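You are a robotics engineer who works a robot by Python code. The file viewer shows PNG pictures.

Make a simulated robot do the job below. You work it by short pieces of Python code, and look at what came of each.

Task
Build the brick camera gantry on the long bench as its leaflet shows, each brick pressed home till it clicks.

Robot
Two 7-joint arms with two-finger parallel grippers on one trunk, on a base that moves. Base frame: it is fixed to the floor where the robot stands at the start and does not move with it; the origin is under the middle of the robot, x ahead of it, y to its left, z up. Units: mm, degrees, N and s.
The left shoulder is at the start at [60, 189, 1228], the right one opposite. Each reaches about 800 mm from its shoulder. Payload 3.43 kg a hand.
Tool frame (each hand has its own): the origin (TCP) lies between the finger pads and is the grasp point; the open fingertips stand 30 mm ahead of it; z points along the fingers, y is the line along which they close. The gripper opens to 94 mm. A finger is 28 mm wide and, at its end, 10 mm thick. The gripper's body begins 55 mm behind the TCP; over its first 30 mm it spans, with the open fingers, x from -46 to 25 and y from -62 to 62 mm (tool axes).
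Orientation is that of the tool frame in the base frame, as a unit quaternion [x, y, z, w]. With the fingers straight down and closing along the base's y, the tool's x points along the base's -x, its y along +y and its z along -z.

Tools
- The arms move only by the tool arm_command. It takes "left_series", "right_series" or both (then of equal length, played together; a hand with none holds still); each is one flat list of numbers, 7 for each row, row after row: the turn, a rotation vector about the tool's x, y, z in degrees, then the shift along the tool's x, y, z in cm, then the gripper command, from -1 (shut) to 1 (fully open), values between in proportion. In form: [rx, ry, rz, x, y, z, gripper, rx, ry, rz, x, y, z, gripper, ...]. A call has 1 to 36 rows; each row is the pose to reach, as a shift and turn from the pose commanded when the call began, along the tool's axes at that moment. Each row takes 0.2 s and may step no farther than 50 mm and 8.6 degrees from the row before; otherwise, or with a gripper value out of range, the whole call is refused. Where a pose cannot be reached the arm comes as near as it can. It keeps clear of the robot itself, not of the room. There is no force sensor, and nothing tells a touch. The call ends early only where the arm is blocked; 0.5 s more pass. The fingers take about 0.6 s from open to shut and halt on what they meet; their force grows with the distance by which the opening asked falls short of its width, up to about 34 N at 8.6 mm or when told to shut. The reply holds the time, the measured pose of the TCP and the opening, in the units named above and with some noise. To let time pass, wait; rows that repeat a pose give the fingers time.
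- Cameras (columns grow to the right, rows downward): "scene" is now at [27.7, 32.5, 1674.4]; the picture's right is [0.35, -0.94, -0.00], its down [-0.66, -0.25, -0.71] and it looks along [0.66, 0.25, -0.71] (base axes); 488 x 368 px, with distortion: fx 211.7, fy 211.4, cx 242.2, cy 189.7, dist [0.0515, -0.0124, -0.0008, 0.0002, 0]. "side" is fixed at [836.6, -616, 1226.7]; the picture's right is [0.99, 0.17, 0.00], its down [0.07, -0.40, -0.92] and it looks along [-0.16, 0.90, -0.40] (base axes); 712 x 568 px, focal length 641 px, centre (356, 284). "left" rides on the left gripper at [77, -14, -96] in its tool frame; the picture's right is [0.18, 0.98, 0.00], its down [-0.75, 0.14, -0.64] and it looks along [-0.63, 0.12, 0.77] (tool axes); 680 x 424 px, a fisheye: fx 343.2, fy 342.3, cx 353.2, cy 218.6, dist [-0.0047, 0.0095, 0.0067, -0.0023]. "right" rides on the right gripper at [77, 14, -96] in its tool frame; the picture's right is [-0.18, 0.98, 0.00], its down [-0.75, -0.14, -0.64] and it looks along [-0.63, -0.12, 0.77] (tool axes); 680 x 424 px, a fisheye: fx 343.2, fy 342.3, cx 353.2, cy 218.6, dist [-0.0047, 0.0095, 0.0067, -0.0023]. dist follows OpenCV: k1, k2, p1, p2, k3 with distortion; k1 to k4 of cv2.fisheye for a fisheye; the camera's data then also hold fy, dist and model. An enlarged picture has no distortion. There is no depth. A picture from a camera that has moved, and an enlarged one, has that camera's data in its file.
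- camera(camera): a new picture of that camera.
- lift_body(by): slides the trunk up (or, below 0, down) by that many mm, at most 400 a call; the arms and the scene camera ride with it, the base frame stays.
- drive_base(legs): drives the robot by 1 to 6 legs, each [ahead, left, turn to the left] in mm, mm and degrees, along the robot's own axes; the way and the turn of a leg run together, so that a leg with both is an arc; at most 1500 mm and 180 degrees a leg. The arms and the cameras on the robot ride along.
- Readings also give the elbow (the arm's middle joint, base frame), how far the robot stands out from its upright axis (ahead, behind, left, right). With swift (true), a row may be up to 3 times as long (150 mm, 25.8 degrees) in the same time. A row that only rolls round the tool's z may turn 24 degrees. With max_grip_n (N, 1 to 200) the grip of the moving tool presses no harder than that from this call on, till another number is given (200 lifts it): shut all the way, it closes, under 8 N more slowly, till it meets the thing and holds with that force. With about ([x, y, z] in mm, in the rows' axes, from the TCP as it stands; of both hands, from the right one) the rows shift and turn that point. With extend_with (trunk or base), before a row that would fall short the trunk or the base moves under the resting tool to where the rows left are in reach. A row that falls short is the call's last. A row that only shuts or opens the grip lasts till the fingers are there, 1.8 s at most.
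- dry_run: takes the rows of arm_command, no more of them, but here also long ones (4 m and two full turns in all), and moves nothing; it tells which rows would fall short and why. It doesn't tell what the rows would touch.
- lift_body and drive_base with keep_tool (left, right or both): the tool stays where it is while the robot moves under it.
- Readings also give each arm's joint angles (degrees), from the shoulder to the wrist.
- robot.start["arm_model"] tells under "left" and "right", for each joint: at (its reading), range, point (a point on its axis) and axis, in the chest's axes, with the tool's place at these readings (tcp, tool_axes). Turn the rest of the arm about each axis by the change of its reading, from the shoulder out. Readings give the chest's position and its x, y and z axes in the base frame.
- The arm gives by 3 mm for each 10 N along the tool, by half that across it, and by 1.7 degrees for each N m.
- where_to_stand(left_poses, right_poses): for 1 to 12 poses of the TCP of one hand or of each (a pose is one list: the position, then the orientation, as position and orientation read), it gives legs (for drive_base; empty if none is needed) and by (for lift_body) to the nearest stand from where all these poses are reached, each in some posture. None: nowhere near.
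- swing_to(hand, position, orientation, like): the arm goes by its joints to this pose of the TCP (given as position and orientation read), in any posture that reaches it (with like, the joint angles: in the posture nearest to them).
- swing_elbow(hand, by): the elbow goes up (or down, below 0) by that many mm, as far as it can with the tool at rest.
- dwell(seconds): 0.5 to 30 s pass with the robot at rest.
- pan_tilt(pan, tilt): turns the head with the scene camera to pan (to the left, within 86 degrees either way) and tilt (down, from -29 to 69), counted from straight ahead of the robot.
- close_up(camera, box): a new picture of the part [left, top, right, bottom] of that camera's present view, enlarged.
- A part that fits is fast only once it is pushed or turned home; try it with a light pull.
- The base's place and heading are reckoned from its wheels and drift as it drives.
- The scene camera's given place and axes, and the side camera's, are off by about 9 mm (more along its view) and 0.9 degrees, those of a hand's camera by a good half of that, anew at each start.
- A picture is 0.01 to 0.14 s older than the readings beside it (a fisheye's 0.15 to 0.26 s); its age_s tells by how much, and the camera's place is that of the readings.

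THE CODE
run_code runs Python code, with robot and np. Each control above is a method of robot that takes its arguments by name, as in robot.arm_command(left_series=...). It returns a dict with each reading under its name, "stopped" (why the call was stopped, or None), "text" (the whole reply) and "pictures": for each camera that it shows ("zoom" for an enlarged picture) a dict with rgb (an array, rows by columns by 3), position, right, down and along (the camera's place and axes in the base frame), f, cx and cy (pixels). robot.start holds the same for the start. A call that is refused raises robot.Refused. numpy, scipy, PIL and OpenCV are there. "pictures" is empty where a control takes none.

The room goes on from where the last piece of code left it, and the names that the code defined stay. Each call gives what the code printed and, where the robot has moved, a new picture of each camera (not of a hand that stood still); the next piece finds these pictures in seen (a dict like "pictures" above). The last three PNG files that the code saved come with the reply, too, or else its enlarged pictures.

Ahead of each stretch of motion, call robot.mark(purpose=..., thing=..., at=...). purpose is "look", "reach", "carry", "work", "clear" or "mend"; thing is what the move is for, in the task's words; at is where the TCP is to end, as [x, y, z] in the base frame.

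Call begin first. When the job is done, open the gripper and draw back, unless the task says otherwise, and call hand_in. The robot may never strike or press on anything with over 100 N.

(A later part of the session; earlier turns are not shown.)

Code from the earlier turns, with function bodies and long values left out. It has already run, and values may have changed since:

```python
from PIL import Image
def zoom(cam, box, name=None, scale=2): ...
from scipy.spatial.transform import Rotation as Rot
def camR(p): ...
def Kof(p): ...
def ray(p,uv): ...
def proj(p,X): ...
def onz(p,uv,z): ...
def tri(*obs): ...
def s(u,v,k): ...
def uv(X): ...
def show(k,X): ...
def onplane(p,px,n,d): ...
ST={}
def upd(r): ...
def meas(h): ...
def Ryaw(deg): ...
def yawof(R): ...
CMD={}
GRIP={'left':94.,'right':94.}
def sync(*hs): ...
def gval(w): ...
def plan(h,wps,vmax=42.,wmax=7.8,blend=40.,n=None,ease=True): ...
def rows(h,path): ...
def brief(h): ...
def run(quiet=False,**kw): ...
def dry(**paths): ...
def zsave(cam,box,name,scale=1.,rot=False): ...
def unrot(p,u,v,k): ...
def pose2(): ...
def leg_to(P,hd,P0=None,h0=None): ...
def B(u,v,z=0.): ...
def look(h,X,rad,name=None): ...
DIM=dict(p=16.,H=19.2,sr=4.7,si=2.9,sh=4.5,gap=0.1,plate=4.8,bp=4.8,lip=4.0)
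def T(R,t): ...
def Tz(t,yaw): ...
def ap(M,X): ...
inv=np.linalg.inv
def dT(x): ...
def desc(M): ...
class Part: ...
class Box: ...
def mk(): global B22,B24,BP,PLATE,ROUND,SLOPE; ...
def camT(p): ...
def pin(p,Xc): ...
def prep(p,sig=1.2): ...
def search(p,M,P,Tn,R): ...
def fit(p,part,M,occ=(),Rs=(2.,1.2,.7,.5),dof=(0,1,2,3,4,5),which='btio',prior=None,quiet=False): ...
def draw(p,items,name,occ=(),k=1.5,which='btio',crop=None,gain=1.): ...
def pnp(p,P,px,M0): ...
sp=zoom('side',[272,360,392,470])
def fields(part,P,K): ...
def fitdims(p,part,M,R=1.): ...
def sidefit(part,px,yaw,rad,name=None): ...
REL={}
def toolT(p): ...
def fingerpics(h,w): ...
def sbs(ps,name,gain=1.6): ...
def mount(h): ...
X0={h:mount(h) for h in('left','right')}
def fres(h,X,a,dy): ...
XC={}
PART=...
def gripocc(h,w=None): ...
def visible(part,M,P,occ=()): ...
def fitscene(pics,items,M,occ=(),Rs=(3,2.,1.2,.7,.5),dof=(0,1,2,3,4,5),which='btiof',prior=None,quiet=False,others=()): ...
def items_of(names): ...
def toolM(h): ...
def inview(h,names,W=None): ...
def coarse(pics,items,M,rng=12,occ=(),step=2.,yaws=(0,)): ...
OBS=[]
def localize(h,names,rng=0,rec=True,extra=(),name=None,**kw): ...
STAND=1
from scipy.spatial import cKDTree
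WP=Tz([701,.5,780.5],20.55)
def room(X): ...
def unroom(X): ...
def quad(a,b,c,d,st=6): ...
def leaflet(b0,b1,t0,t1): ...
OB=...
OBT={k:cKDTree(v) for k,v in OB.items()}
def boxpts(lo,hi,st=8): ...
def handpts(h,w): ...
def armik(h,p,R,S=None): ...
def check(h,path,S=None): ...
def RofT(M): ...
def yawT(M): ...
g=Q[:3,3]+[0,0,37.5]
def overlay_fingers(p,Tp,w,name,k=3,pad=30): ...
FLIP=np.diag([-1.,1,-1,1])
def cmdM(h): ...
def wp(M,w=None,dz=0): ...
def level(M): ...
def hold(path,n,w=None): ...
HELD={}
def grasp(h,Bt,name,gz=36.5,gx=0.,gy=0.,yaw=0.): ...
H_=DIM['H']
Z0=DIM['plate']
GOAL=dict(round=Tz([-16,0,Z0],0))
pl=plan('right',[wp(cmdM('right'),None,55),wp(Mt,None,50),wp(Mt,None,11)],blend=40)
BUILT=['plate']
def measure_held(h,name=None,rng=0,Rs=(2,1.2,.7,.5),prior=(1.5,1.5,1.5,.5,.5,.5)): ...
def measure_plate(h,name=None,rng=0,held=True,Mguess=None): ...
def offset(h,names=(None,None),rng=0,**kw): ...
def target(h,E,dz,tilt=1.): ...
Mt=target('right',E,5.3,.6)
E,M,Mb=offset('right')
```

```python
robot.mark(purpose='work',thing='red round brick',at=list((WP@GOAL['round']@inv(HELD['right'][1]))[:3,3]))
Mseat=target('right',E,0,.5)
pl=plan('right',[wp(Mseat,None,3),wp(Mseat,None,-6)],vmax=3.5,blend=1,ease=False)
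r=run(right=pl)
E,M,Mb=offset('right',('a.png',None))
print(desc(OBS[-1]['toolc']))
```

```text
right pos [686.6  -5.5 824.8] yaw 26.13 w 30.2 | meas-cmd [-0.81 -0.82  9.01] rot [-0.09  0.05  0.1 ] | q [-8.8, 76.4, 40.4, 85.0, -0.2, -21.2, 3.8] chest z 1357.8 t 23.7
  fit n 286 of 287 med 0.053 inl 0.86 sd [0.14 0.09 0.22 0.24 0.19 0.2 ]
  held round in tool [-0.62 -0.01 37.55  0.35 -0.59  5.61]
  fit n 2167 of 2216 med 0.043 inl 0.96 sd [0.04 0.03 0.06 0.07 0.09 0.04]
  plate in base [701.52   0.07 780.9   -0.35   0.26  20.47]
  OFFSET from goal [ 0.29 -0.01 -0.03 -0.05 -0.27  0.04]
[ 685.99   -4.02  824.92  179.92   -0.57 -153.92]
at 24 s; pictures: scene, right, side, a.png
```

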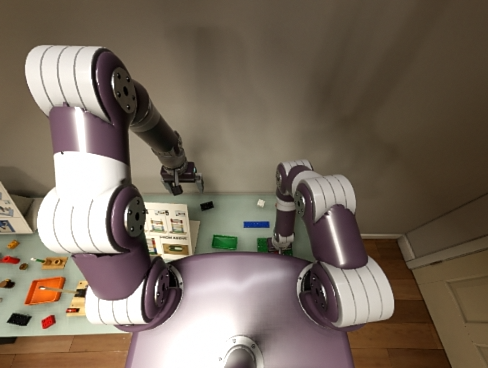

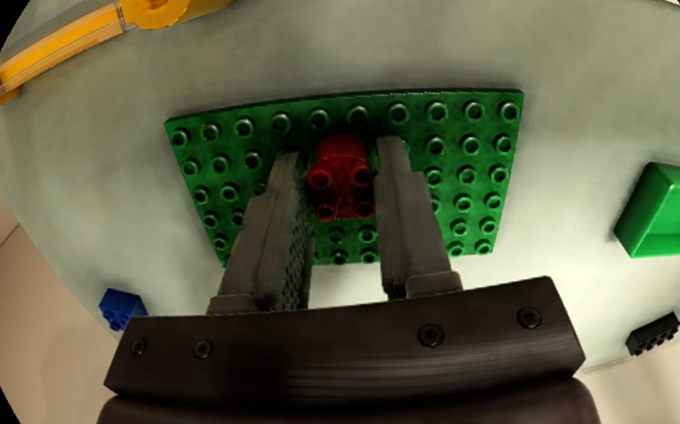

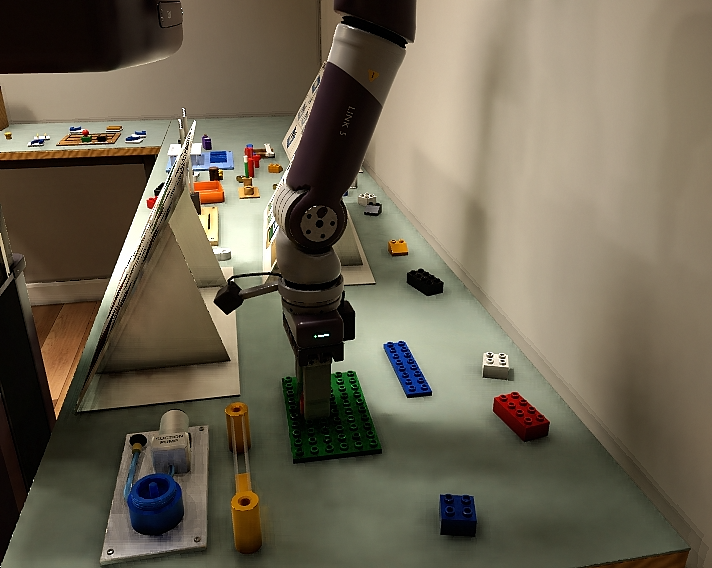

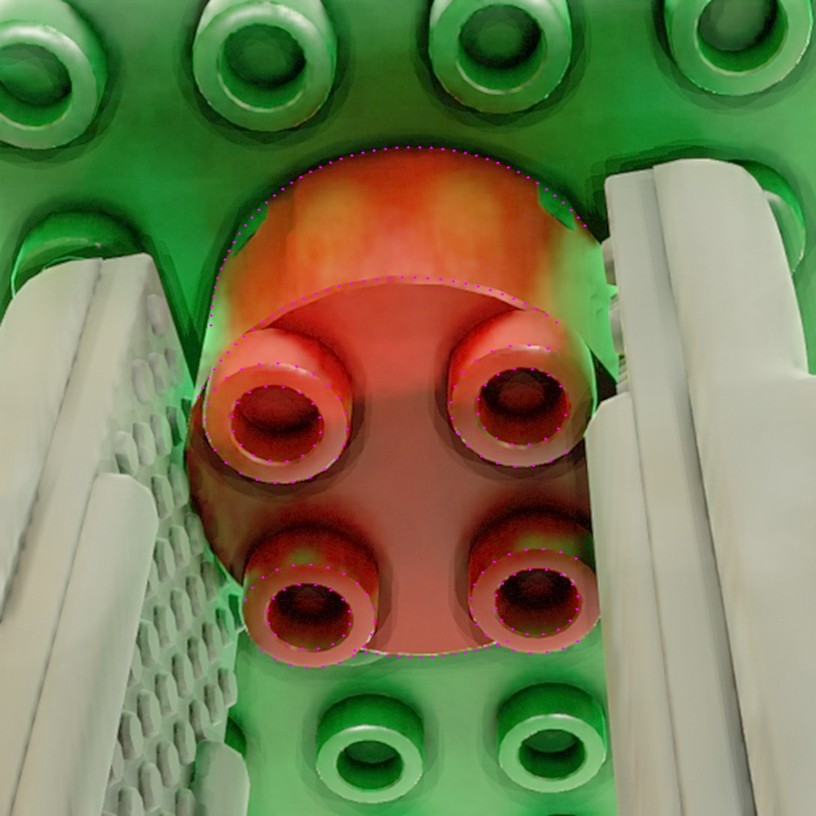

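```python
def sideplate(name=None,names=None,extra=()):
    p=zoom('side',[262,335,402,475]);its=items_of(names or BUILT);oc=list(extra)
    M,m=fitscene([p],its,sp['M'],oc,Rs=(2.5,1.5,.8,.5),quiet=True);print('  side: plate moved',desc(inv(sp['M'])@M),'inl %.2f'%m['inl'])
    if name: draw(p,[(a,M@b) for a,b in its],name,oc,k=1.3,gain=1.4)
    return M,p
def tiny(): Image.new('RGB',(8,8)).save('z.png')
sideplate()
r=run(right=plan('right',[wp(Mseat,None,2.)],n=2,ease=False))
E,M,Mb=offset('right');sideplate();tiny()
print(desc(OBS[-1]['toolc']))
```

```text
side: plate moved [-0.12  0.08 -0.38  0.05 -0.01 -0.07] inl 0.88
right pos [686.4  -5.4 824.1] yaw 26.13 w 30.2 | meas-cmd [-1.01 -0.72  0.31] rot [0.   0.19 0.1 ] | q [-8.6, 75.9, 40.6, 85.4, -0.4, -21.3, 3.8] chest z 1358.4 t 25.1
  fit n 286 of 287 med 0.052 inl 0.85 sd [0.14 0.09 0.22 0.24 0.19 0.2 ]
  held round in tool [-0.62  0.02 37.54  0.26 -0.59  5.6 ]
  fit n 2167 of 2216 med 0.054 inl 0.93 sd [0.05 0.03 0.06 0.07 0.09 0.04]
  plate in base [701.2    0.28 780.19  -0.16   0.35  20.46]
  OFFSET from goal [ 0.28 -0.02 -0.03 -0.01 -0.25  0.06]
  side: plate moved [ 0.35 -0.47  0.71  0.13  0.15 -0.11] inl 0.87
[ 686.18   -4.38  826.23  179.94   -0.72 -153.93]
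at 25 s; pictures: scene, side, z.png
```

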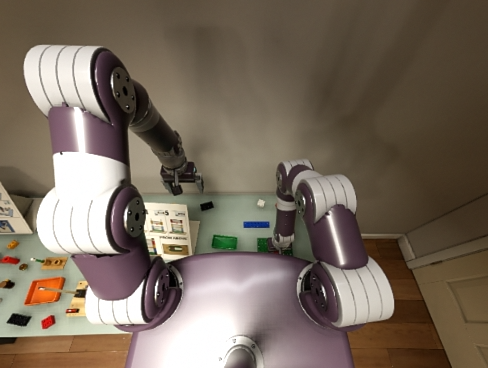

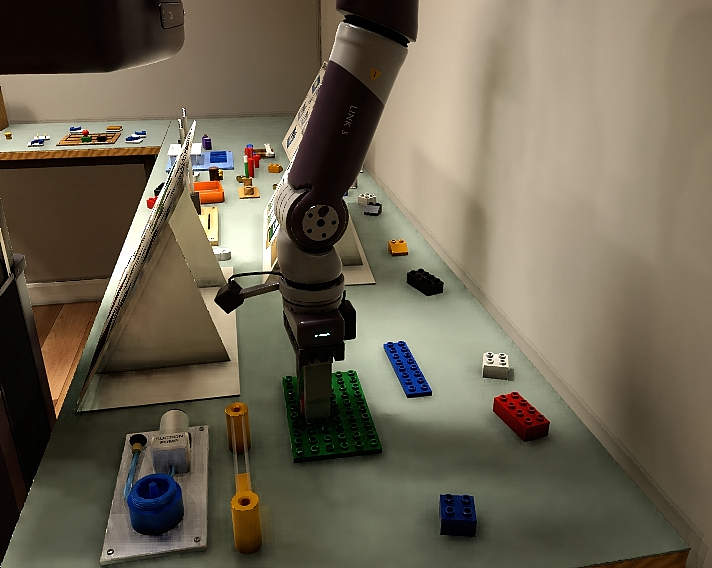

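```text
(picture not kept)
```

```python
def relp(x,y,z):
    P,hd=pose2();return Rot.from_euler('z',hd,degrees=True).apply([x,y,0])+P+[0,0,z]
def heading(): return ST['robot x, y, heading'][2]
def planfrom(h,path,wps,**kw):
    old=CMD[h],GRIP[h];CMD[h]=(path[-1][0],path[-1][1]);GRIP[h]=path[-1][2]
    try: return path+plan(h,wps,**kw)
    finally: CMD[h],GRIP[h]=old
def letgo(h,Mseat,w):
    n=HELD[h][0];HELD[h]=None;BUILT.append(n);REL[n]=GOAL[n].copy()
    p,R,_=wp(Mseat,None,-.3);return [(p,R,GRIP[h]),(p,R,w)]
tp=relp(345,-190,1140)
pl=letgo('right',Mseat,48)
pl=planfrom('right',pl,[wp(Mseat,52,60),(relp(345,-190,1000),Ryaw(heading()),56),(tp,Ryaw(heading()),56)],blend=50)
check('right',pl)
robot.mark(purpose='clear',thing='red round brick',at=list(tp))
r=run(right=pl)
M,p=sideplate('a.png')
Mo,_=fitscene([p],[(ROUND,np.eye(4))],M@REL['round'],dof=(0,2,5),Rs=(1.2,.7,.5));print(desc(inv(REL['round'])@inv(M)@Mo))
```

```text
right 12 rows; clearance {'gantry': 43, 'posts': 77} reach 395/594
right pos [ 769.8  -10.5 1142.6] yaw 21.20 w 56.3 | meas-cmd [-0.86 -1.72  2.6 ] rot [-0.02  0.11  0.  ] | q [0.4, 19.4, 22.4, 124.3, 0.1, 14.0, -0.7] chest z 1358.8 t 28.2
  side: plate moved [ 0.28 -0.8  -0.24  0.04 -0.   -0.08] inl 0.91
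  fit n 368 of 379 med 0.128 inl 0.83 sd [0.04 0.04 0.27]
[-0.01 -0.    0.04 -0.    0.    0.03]
at 28 s; pictures: scene, right, side, a.png
```

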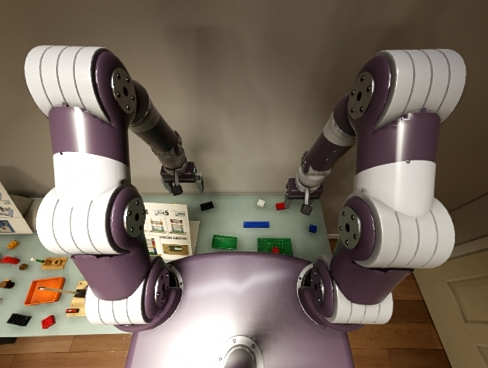

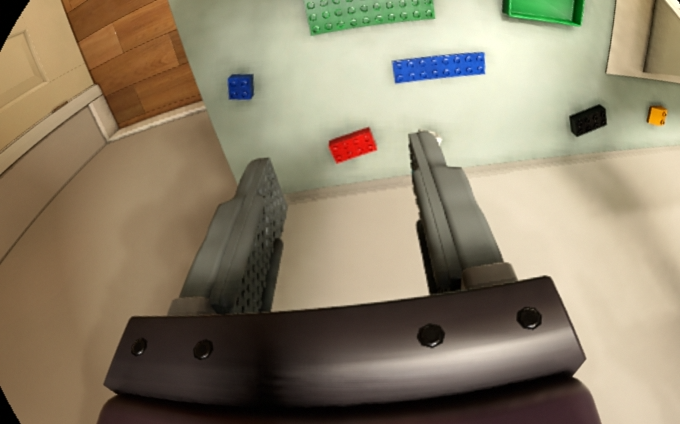

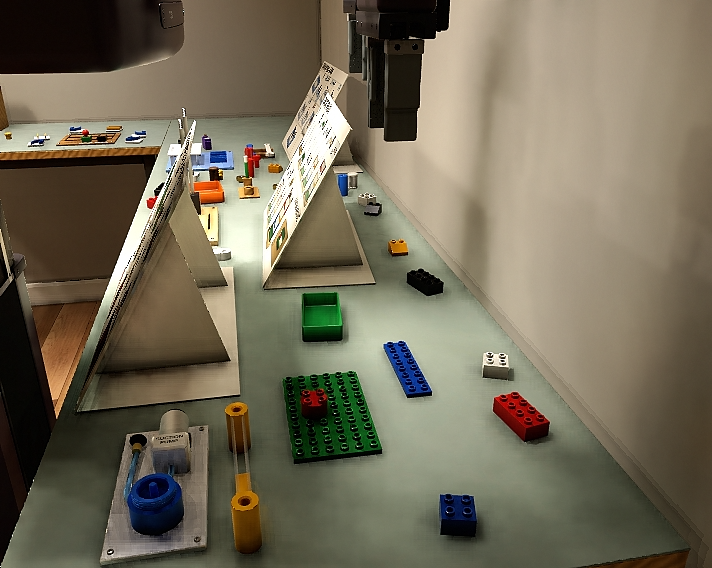

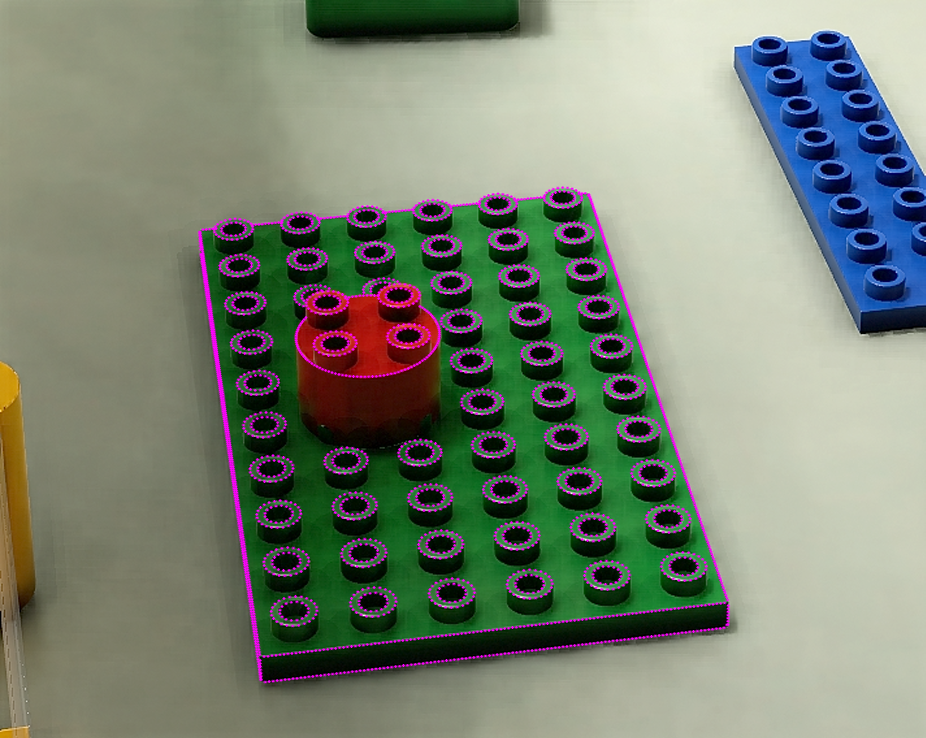

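```python
def drive(pts,hd=None):
    """pts: room (u,v); heading in room terms (deg, 0 = facing the bench)"""
    P0,h0=pose2();legs=[];hb=yawT(WP)+(hd or 0)
    for u,v in pts:
        P=unroom([u,v,780.5])*[1,1,0];legs.append(leg_to(P,hb,P0,h0));P0,h0=P,hb
    print('legs',np.array(legs).round(1).tolist())
    r=upd(robot.drive_base(legs=legs));sync()
    print('stopped',r['stopped'],'robot',room(pose2()[0]),'heading',heading()-yawT(WP),'t',ST['time']);return r
robot.mark(purpose='reach',thing='black 2x4 brick',at=list(unroom([470,700,1153])))
r=drive([(95,25),(60,520)]);STAND=2
```

```text
legs [[-275.4, 119.9, -0.6], [-35.0, 495.0, 0.0]]
stopped None robot [ 61.9  521.61   0.  ] heading 0.5499999999999972 t 32.9
at 33 s; pictures: scene, right, left, side
```

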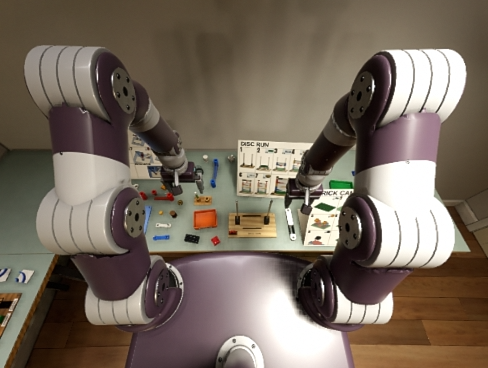

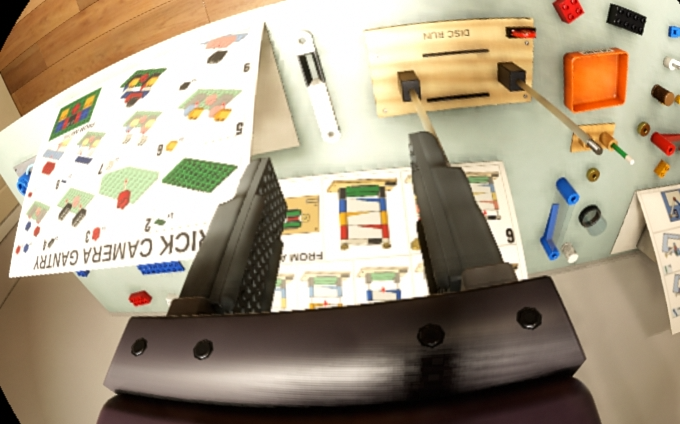

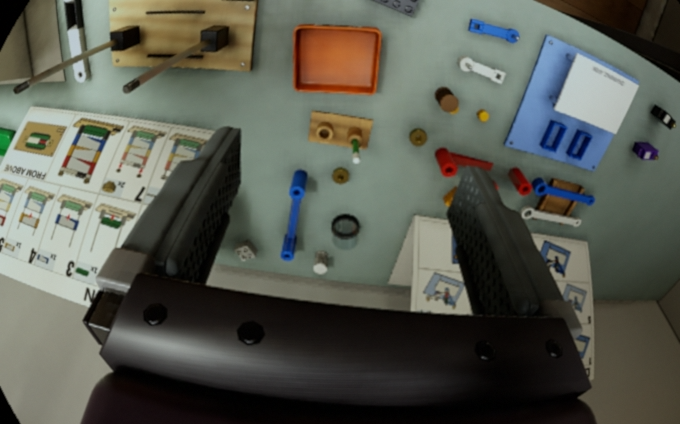

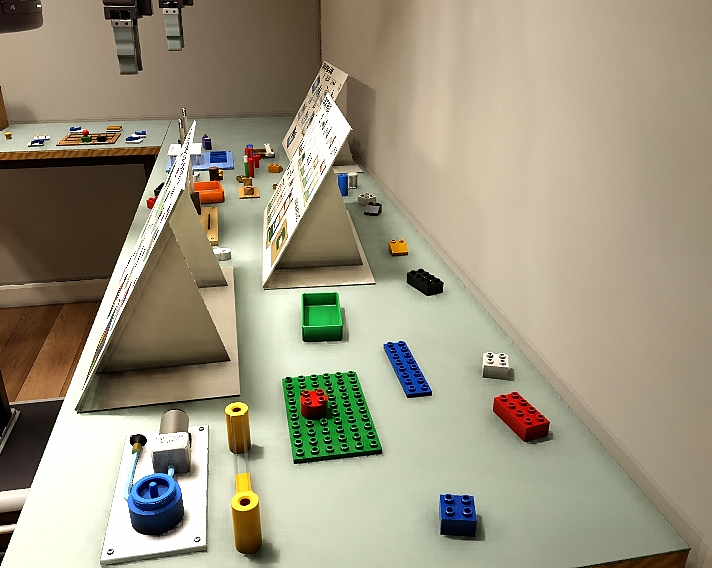

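```python
def trueC(h,p=None):
    if h in XC:
        return toolM(h)@XC[h]
    return camT(p)
def findpart(h,part,px=None,X=None,yaws=range(0,90,6),rng=6,name=None,z=780.5,rad=None,dof=(0,1,5),step=2.):
    p0=robot.camera(camera=h)['pictures'][h];C=trueC(h,p0);Cg=camT(p0)
    if X is None:
        d=C[:3,:3]@Cg[:3,:3].T@ray(p0,px);X=C[:3,3]+d*(z+part.h-C[2,3])/d[2]
    X=np.array([X[0],X[1],z]);p=look(h,ap(Cg@inv(C),X+[0,0,part.h/2]),rad or np.hypot(part.a,part.b)+rng+10)
    oc=gripocc(h) if h in XC else [];it=[(part,np.eye(4))];best=None;yaws=list(yaws)
    for grp in np.array_split(yaws,max(1,len(yaws)//4)):
        y0=float(np.mean(grp));M=coarse([p],it,inv(C)@Tz(X,yawT(WP)+y0),rng,oc,step=step,yaws=np.array(grp)-y0)
        try: M,m=fitscene([p],it,M,oc,Rs=(2.5,1.5,.8,.5),dof=dof,quiet=True)
        except Exception as e: continue
        if best is None or m['score']>best[0]:best=(m['score'],M)
    M=best[1];W=C@M;print(h,'base',desc(W),'room',room(W[:3,3]),'yaw %.1f'%(yawT(W)-yawT(WP)),'score %.2f'%best[0])
    if name: draw(p,[(part,M)],name,oc,k=.9,gain=1.6)
    return W,M,p
Wr22,_,_=findpart('right',B22,px=(569,10),name='a.png')
Wkb,_,_=findpart('right',B24,px=(628,17),yaws=range(-60,61,6),name='b.png')
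Wwb,_,_=findpart('left',B22,px=(246,251),name='c.png')
pR=seen['right'];pL=seen['left']
for a,b in[((598,149),(128,88))]:
    X,e=tri((pR,a),(pL,b));print('rod top',room(X),e)
print('rod feet',room(onz(pR,(407,80),826)),room(onz(pR,(513,73),826)),room(onz(pL,(127,38),826)),room(onz(pL,(215,38),826)))
print('tray',room(onz(pL,(295,25),805)),room(onz(pL,(380,28),805)))
print('edge',room(onz(pR,(150,65),781)),room(onz(pL,(610,25),781)))
```

```text
right base [125.42 729.13 780.5    0.     0.    54.74] room [373.12 638.1  780.5 ] yaw 34.2 score 0.85
right base [ 94.29 836.06 780.5    0.     0.     9.97] room [381.5  749.16 780.5 ] yaw -10.6 score 0.61
left base [611.48 851.12 780.5    0.     0.    53.57] room [871.07 581.71 780.5 ] yaw 33.0 score 0.64
rod top [ 470.38  535.51 1017.63] [0.5, 0.5]
rod feet [460.03 391.03 826.  ] [462.18 532.31 826.  ] [472.49 406.09 826.  ] [469.8  540.39 826.  ]
tray [446.8  637.79 805.  ] [431.95 743.12 805.  ]
edge [364.68  37.59 781.  ] [ 308.23 1084.43  781.  ]
at 33 s; pictures: a.png, b.png, c.png
```

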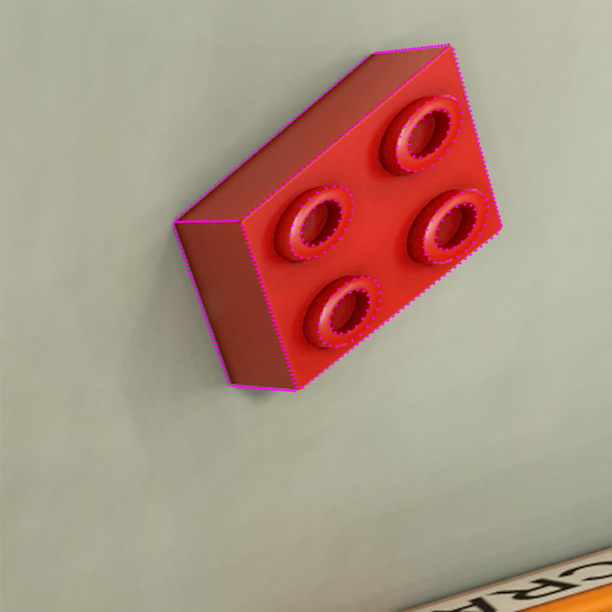

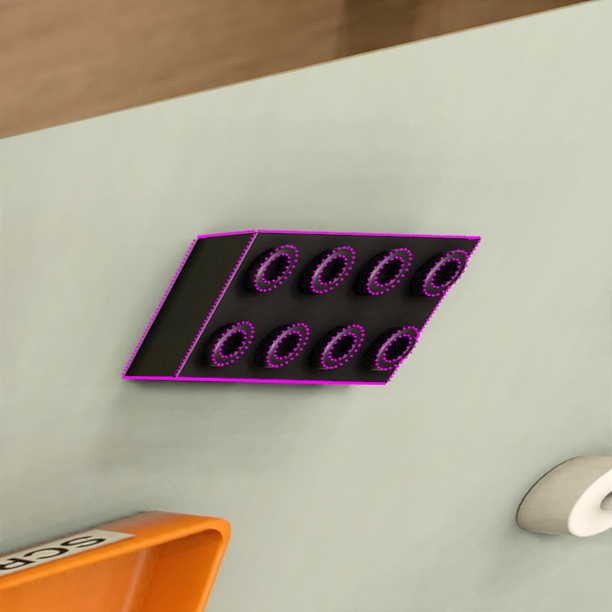

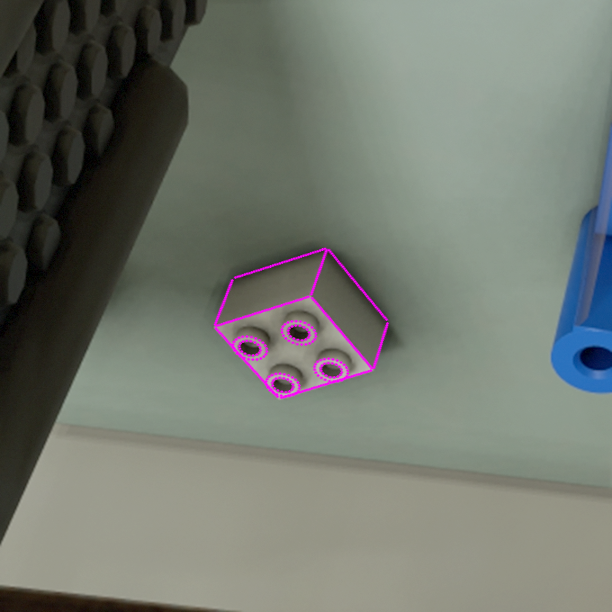

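```python
OB['rods']=np.array([(468,v,z) for v in(398,537) for z in range(781,1030,5)]);OBT['rods']=cKDTree(OB['rods'])
def graspM(W,yaw=0,gz=36.5,gx=0.): return level(W@Tz([gx,0,gz],yaw)@FLIP)
G=graspM(Wkb)
pl=plan('left',[(G[:3,3]+[10,-5,150],RofT(G),88),wp(G,84,38)],blend=60);check('left',pl)
robot.mark(purpose='reach',thing='black 2x4 brick',at=list(G[:3,3]))
r=run(left=pl)
def refind(h,part,W,name=None,rng=4,dof=(0,1,2,5)):
    y=yawT(W)-yawT(WP);W2,M,p=findpart(h,part,X=W[:3,3],yaws=[y-2,y,y+2],rng=rng,name=name,dof=dof,step=1.)
    Bt=XC[h]@M;print('  in tool',desc(Bt@FLIP));return Bt
Bt=refind('left',B24,Wkb,'a.png')
```

```text
left 10 rows; clearance {} reach 401/594
left pos [ 94.3 836.8 856.6] yaw 9.87 w 84.9 | meas-cmd [0.01 0.74 1.6 ] rot [-0.01  0.11 -0.1 ] | q [8.0, 51.4, 74.7, 53.7, -1.4, 0.3, -17.9] chest z 1354.8 t 35.4
left base [ 96.89 840.47 780.43   0.     0.    10.06] room [385.48 752.38 780.43] yaw -10.5 score 0.57
  in tool [-3.33  3.16 76.16  0.01 -0.11 -0.19]
at 35 s; pictures: scene, left, side, a.png
```

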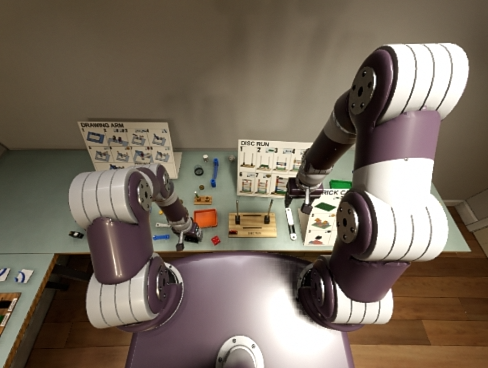

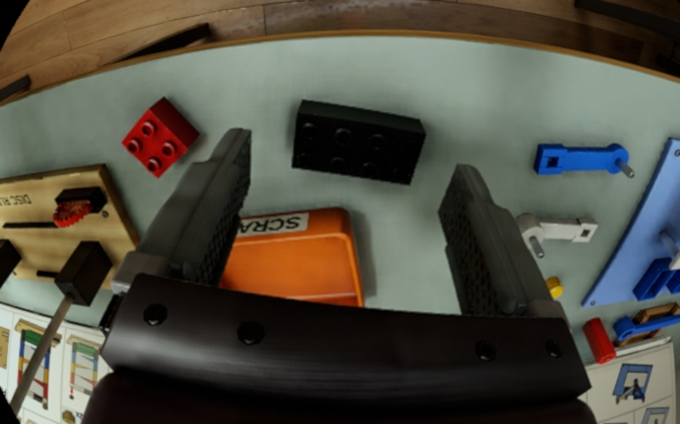

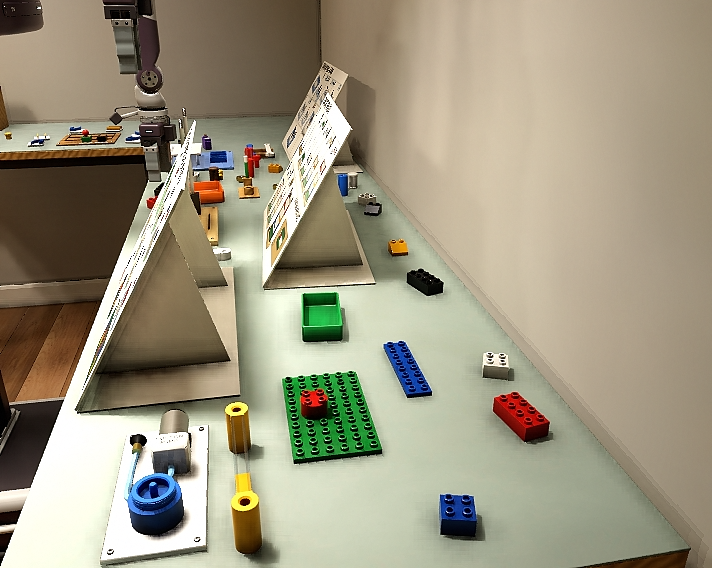

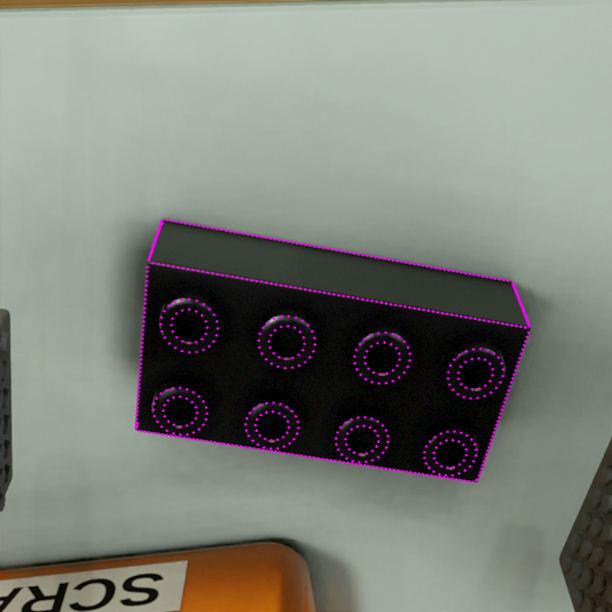

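```python
zl1=zoom('left',[100,0,260,80]);zl2=zoom('left',[520,0,680,90]);sbs([zl1,zl2],'b.png',1.8)
Wr22,_,_=findpart('left',B22,X=Wr22[:3,3],yaws=[30,34,38])
grasp('left',Bt,'blackB');assert 59<ST['left_width']<66
def both_check(pl,pr):
    N=max(len(pl),len(pr));d=999
    for i in range(N):
        o=[]
        for h,pa in(('left',pl),('right',pr)):
            p,R,w=pa[min(i,len(pa)-1)];S_,E,Wr,_=armik(h,p,R);o.append((R.apply(handpts(h,w))+p,np.linspace(Wr,E,15)))
        d=min(d,cKDTree(o[0][0]).query(o[1][0])[0].min(),cKDTree(o[0][0]).query(o[1][1])[0].min()-42,cKDTree(o[1][0]).query(o[0][1])[0].min()-42)
    print('hand-hand',round(d));return d
def still(h,n): return [(CMD[h][0],CMD[h][1],GRIP[h])]*n
tp=relp(345,250,1150)
pl=plan('left',[wp(cmdM('left'),None,90),(tp,)],blend=60)
G=graspM(Wr22)
pr=still('right',3)+plan('right',[(unroom([325,470,1100]),),(G[:3,3]+[-15,-25,170],RofT(G),52),wp(G,50,38)],blend=80)
check('left',pl);check('right',pr);both_check(pl,pr)
```

```text
left base [128.09 732.52 780.5    0.     0.    55.05] room [376.81 640.34 780.5 ] yaw 34.5 score 0.89
left pos [ 94.4 840.8 816.5] yaw 9.87 w 62.5 | meas-cmd [-2.55  1.06  1.16] rot [-0.26  0.32 -0.29] | q [8.6, 65.5, 61.5, 56.0, -2.6, -2.8, -17.3] chest z 1351.9 t 37.3
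left 10 rows; clearance {} reach 422/594
right 17 rows; clearance {'gantry': 117, 'rods': 62} reach 496/594
hand-hand 43
at 37 s; pictures: scene, left, side, b.png
```

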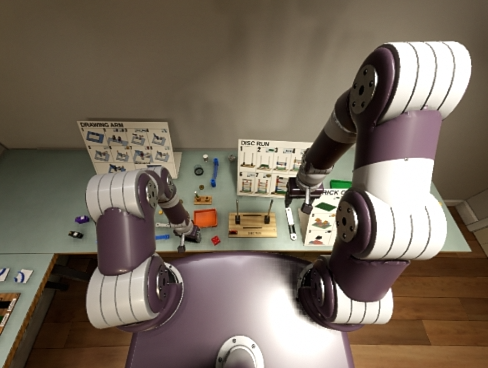

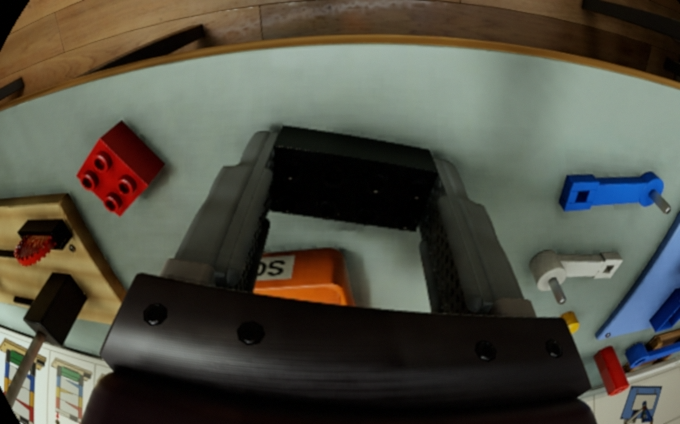

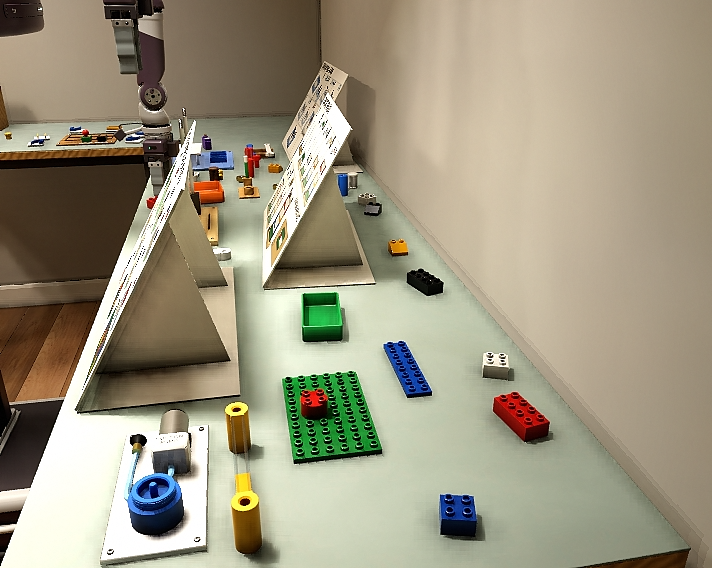

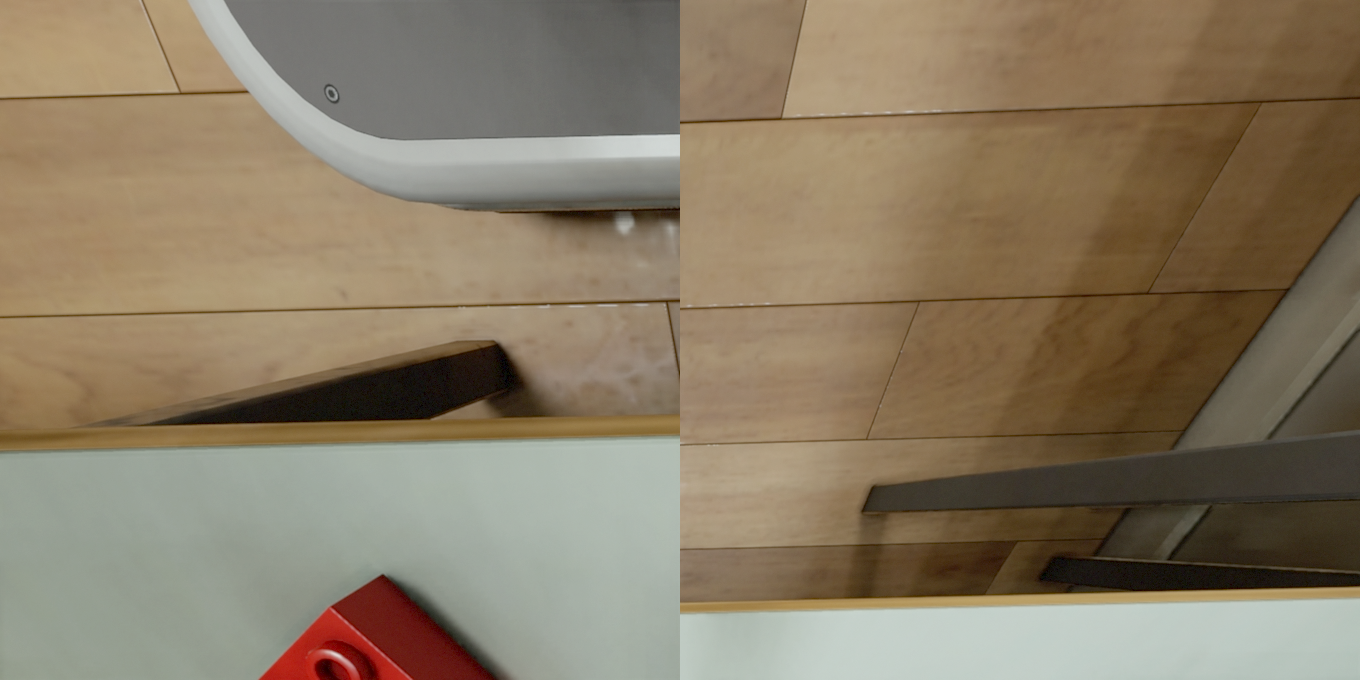

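```python
for px in[(497,342),(512,385)]: print('mid leg',room(onz(zl1,px,0)))
for px in[(193,487),(184,512),(365,578)]: print('left legs',room(onz(zl2,px,0)))
def platpts():
    Cp=np.array(ST['chest position']);A=np.array(ST['chest axes'])
    P=boxpts([-110,-240,-205],[168,240,-100],12);P=P[P[:,0]<=168-45*(P[:,1]/240)**2]
    return Cp+P@A
_check=check
def check(h,path,S=None):
    t=cKDTree(platpts());d=min(t.query(R.apply(handpts(h,w))+p)[0].min() for p,R,w in path)
    if d<100: print('  own chest plate',round(d))
    return min(d,_check(h,path,S))
pr=still('right',3)+plan('right',[(unroom([385,570,1120]),),(G[:3,3]+[-5,-5,150],RofT(G),52),wp(G,50,38)],blend=80)
a=check('left',pl);b=check('right',pr);c=both_check(pl,pr)
if min(a,b,c)>25:
    robot.mark(purpose='reach',thing='red 2x2 brick',at=list(G[:3,3]))
    r=run(left=pl,right=pr)
    Bt=refind('right',B22,Wr22,'a.png')
```

```text
mid leg [386.21 348.51   0.  ]
mid leg [420.07 351.67   0.  ]
left legs [ 259.18 1396.24    0.  ]
left legs [ 292.85 1399.49   -0.  ]
left legs [ 393.61 1815.75    0.  ]
left 10 rows; clearance {} reach 422/594
  own chest plate 63
right 18 rows; clearance {'gantry': 117, 'rods': 64} reach 496/594
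hand-hand 27
left pos [ 109.5  870.7 1149.7] yaw 9.87 w 62.5 | meas-cmd [ 2.63  2.46 -0.3 ] rot [-0.36  0.2  -0.29] | q [12.0, 6.0, 42.6, 108.0, 0.3, 23.7, -23.6] chest z 1354.2 t 41.3
right pos [127.9 734.4 856.6] yaw 54.67 w 50.1 | meas-cmd [-0.19  1.88  1.6 ] rot [-0.2  -0.11 -0.38] | q [-49.8, 82.2, 15.7, 70.2, -0.6, 12.0, 16.7] chest z 1354.2 t 41.3
right base [126.39 732.32 777.72   0.     0.    54.9 ] room [375.15 640.75 777.72] yaw 34.4 score 0.94
  in tool [ 2.42  0.31 78.88 -0.2  -0.11 -0.23]
at 41 s; pictures: scene, right, left, side, a.png
```

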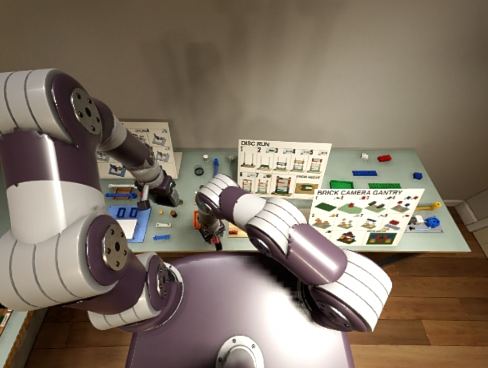

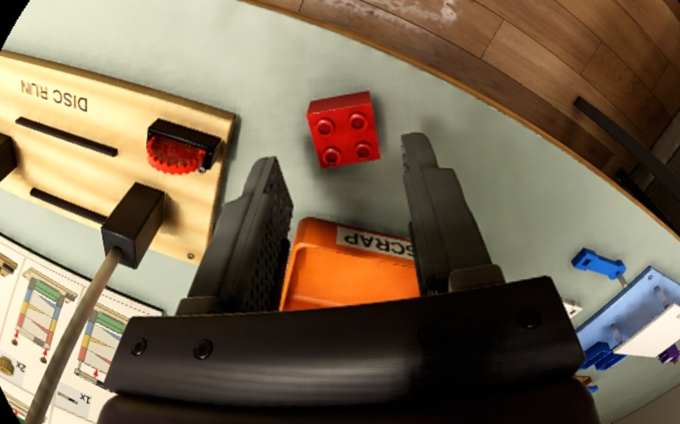

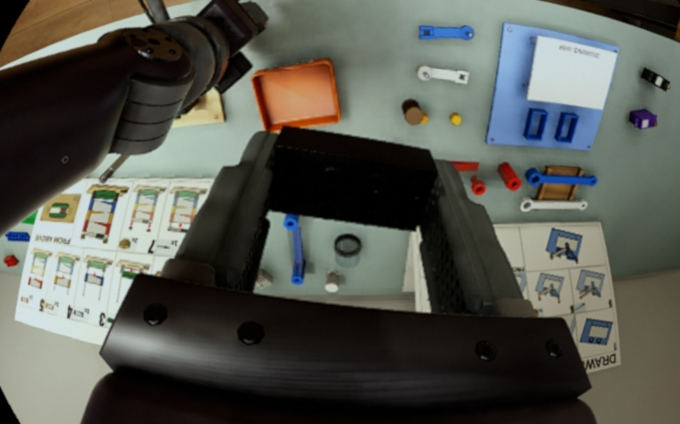

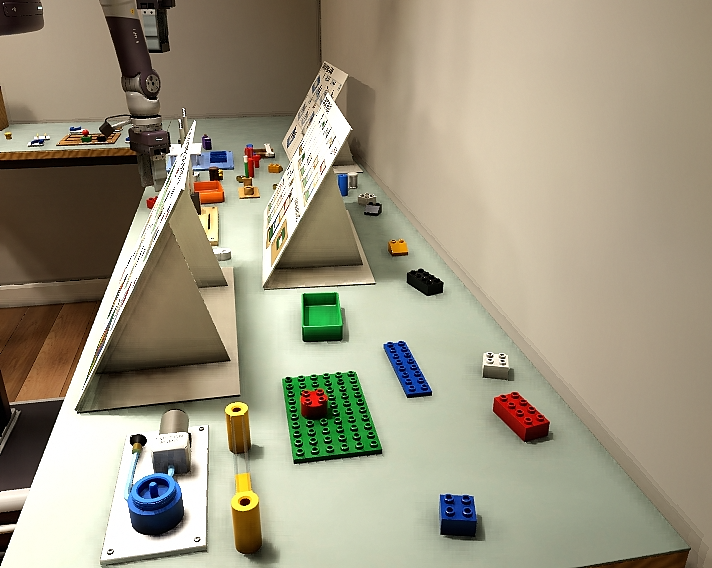

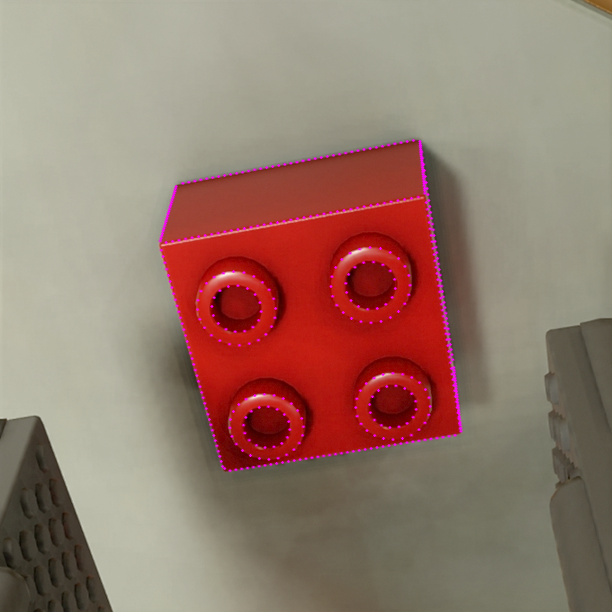

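```python
grasp('right',Bt,'red22');assert 28<ST['right_width']<34
tp=relp(345,-190,1140)
pr=plan('right',[(CMD['right'][0]+[-5,-5,170],),(unroom([385,570,1125]),Ryaw(heading()+20)),(tp,Ryaw(heading()))],blend=80)
a=check('right',pr);c=both_check(still('left',1),pr);assert min(a,c)>20
robot.mark(purpose='carry',thing='red 2x2 brick and black 2x4 brick',at=list(unroom([715,-283,1140])))
r=run(right=pr)
r=drive([(95,25),(365,-90)]);STAND=3
tiny()
```

```text
right pos [127.4 732.2 813.1] yaw 55.38 w 31.0 | meas-cmd [0.88 1.62 0.48] rot [-0.36 -0.06  0.1 ] | q [-49.8, 91.6, 13.7, 61.5, -0.5, 13.5, 16.1] chest z 1354.1 t 42.8
  own chest plate 61
right 15 rows; clearance {'rods': 68} reach 515/594
hand-hand 28
right pos [ 262.8  459.6 1139.8] yaw 21.09 w 31.0 | meas-cmd [-2.47  1.86 -0.2 ] rot [-0.23 -0.04 -0.01] | q [-0.5, 21.0, 21.3, 124.4, -1.0, 13.2, 1.4] chest z 1358.1 t 46.4
legs [[30.6, -496.7, -0.5], [270.0, -115.0, 0.0]]
stopped None robot [ 366.23 -100.94    0.  ] heading 0.5499999999999972 t 51.5
at 52 s; pictures: scene, right, left, side, z.png
```

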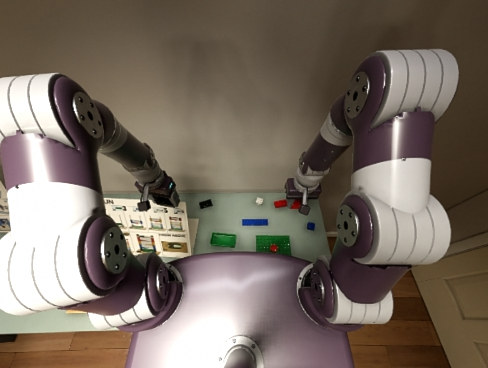

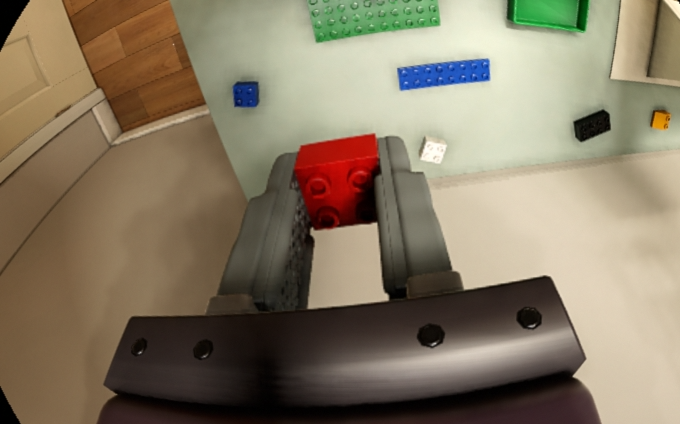

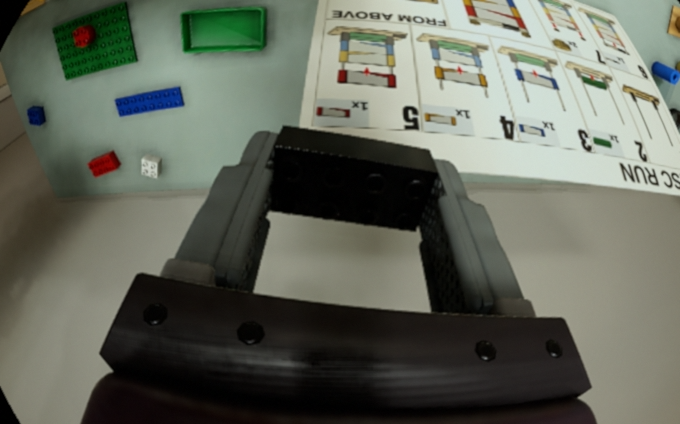

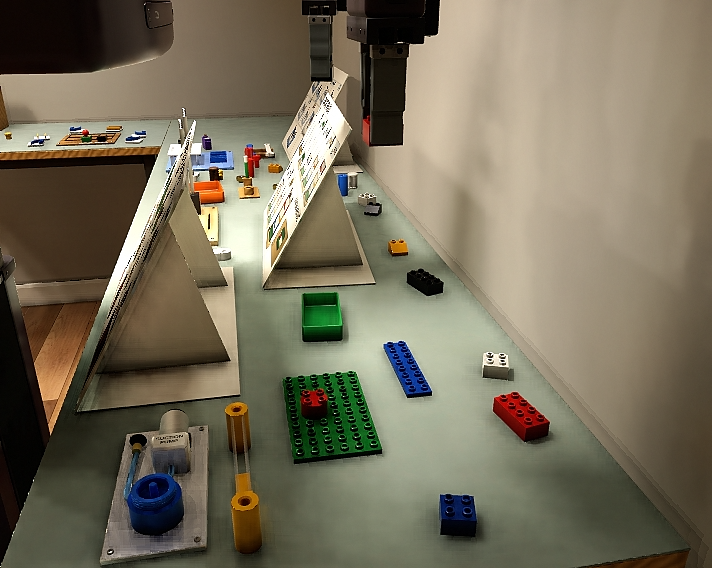

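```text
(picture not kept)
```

```python
PL=np.eye(4)  # plate's present place in the first plate frame
def heldocc(h): return [(PART[HELD[h][0]],inv(XC[h])@HELD[h][1])] if HELD.get(h) else []
def relocalize(h,names,rng=16,yaws=(-1,0,1)):
    v=inview(h,names);ns=[n for n,p in v];pics=[p for n,p in v];C=toolM(h)@XC[h];M=inv(C)@WP;oc=gripocc(h)+heldocc(h)
    M=coarse(pics,items_of(ns),M,rng,oc,step=2.,yaws=yaws)
    M,m=fitscene(pics,items_of(ns),M,oc);W=C@M;print(h,ns,desc(W));return W
Wa=relocalize('right',['bp','blue','whiteA','blackA'],rng=20)
WP=Tz(np.r_[Wa[:2,3],780.5],yawT(Wa))
Wb=relocalize('left',['plate','bp','blue','whiteA','red24'],rng=8,yaws=(0,))
print('robot in room',room(pose2()[0]),heading()-yawT(WP))
Mb,p=measure_held('right','a.png',rng=4,Rs=(3,2,1.2,.7,.5),prior=(.5,1.5,.3,.5,.3,.5))
Mb,p=measure_held('left','b.png',rng=2)
```

```text
fit n 3131 of 3238 med 0.093 inl 0.89 sd [0.05 0.06 0.28 0.04 0.11 0.01]
right ['bp', 'blue', 'whiteA', 'blackA'] [705.55  -0.7  779.39  -0.3   -0.31  20.82]
  fit n 6931 of 7383 med 0.239 inl 0.51 sd [0.06 0.17 0.19 0.05 0.04 0.03]
left ['plate', 'bp', 'blue', 'whiteA', 'red24'] [708.68   0.64 783.22  -0.11  -0.06  20.87]
robot in room [363.09 -96.85   0.  ] 0.28195563098423193
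  fit n 293 of 305 med 0.058 inl 0.79 sd [0.13 0.2  0.2  0.46 0.17 0.26]
  held red22 in tool [-1.4  -0.03 34.24  0.11 -0.13  0.26]
  fit n 385 of 667 med 0.023 inl 0.93 sd [0.11 0.13 0.16 0.36 0.13 0.23]
  held blackB in tool [-1.2  -0.09 36.38 -0.15  0.24  0.01]
at 52 s; pictures: a.png, b.png
```

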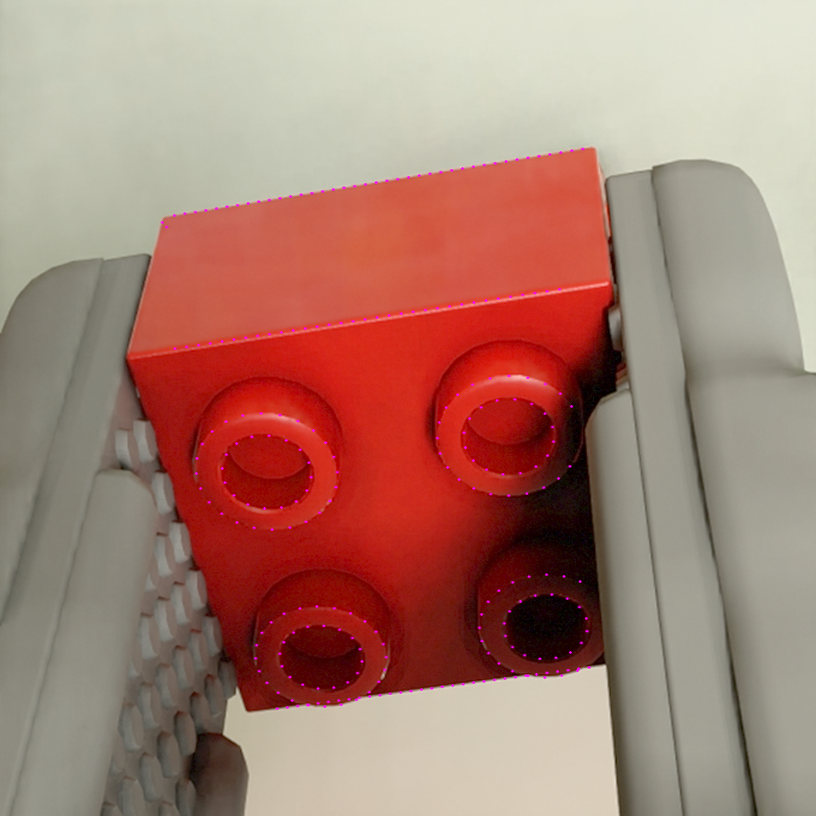

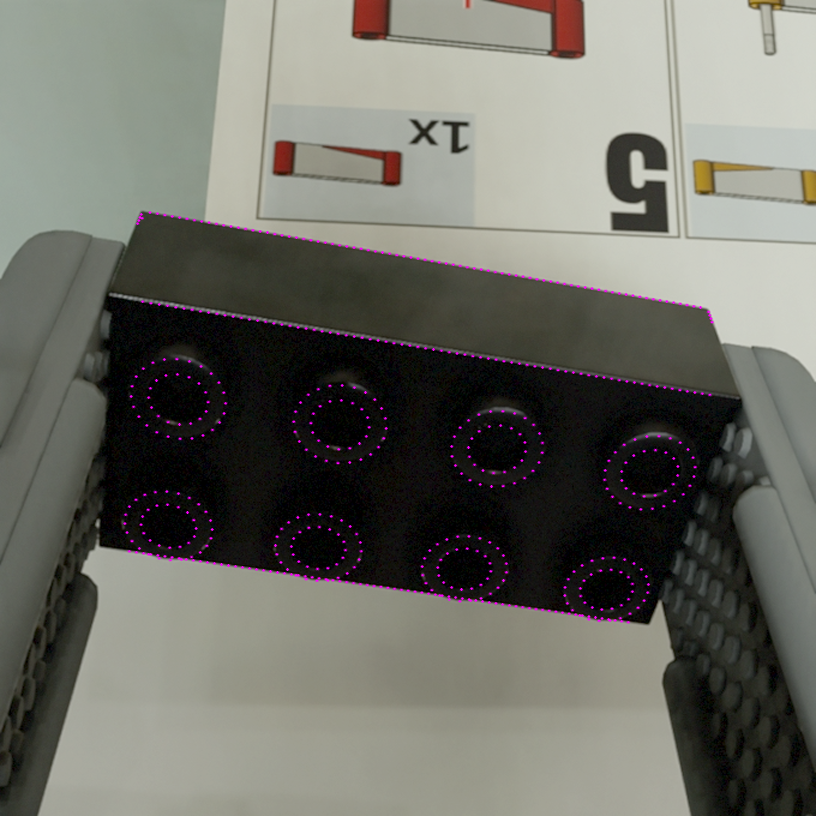

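```python
WP=Tz([706.5,-.2,780.5],20.84)
GOAL.update(blackB=Tz([0,-48,Z0],-90),blackA=Tz([0,48,Z0],-90),red22=Tz([16,48,Z0+H_],0),blue=Tz([16,-48,Z0+H_],0))
def goalM(h): return level(WP@PL@GOAL[HELD[h][0]]@inv(HELD[h][1]))
Mt=goalM('left')
pl=plan('left',[(unroom([700,-60,1100]),Ryaw(yawT(WP)-45)),wp(Mt,None,90),wp(Mt,None,11)],blend=70)
pr=plan('right',[(unroom([730,-520,1020]),Ryaw(yawT(WP)-15))])
a=check('left',pl);b=check('right',pr);c=both_check(pl,pr);dry(left=pl,right=pr);assert min(a,b,c)>25
robot.mark(purpose='carry',thing='black 2x4 brick',at=list(Mt[:3,3]))
r=run(left=pl,right=pr)
E,M,Mb=offset('left',('a.png','b.png'),rng=4)
```

```text
own chest plate 92
left 16 rows; clearance {'gantry': 55, 'disc': 67, 'posts': 72} reach 554/594
right 9 rows; clearance {} reach 412/594
hand-hand 122
Traceback (most recent call last):
  File "code40", line 8, in <module>
    a=check('left',pl);b=check('right',pr);c=both_check(pl,pr);dry(left=pl,right=pr);assert min(a,b,c)>25
                                                               ~~~^^^^^^^^^^^^^^^^^^
  File "code10", line 66, in dry
    r=robot.dry_run(**{h+'_series':rows(h,p[:36]) for h,p in paths.items()});print(r['text']);return r
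Refused: give rows for one hand, or as many for the one as for the other
at 52 s; pictures: none, as the robot has not moved
```

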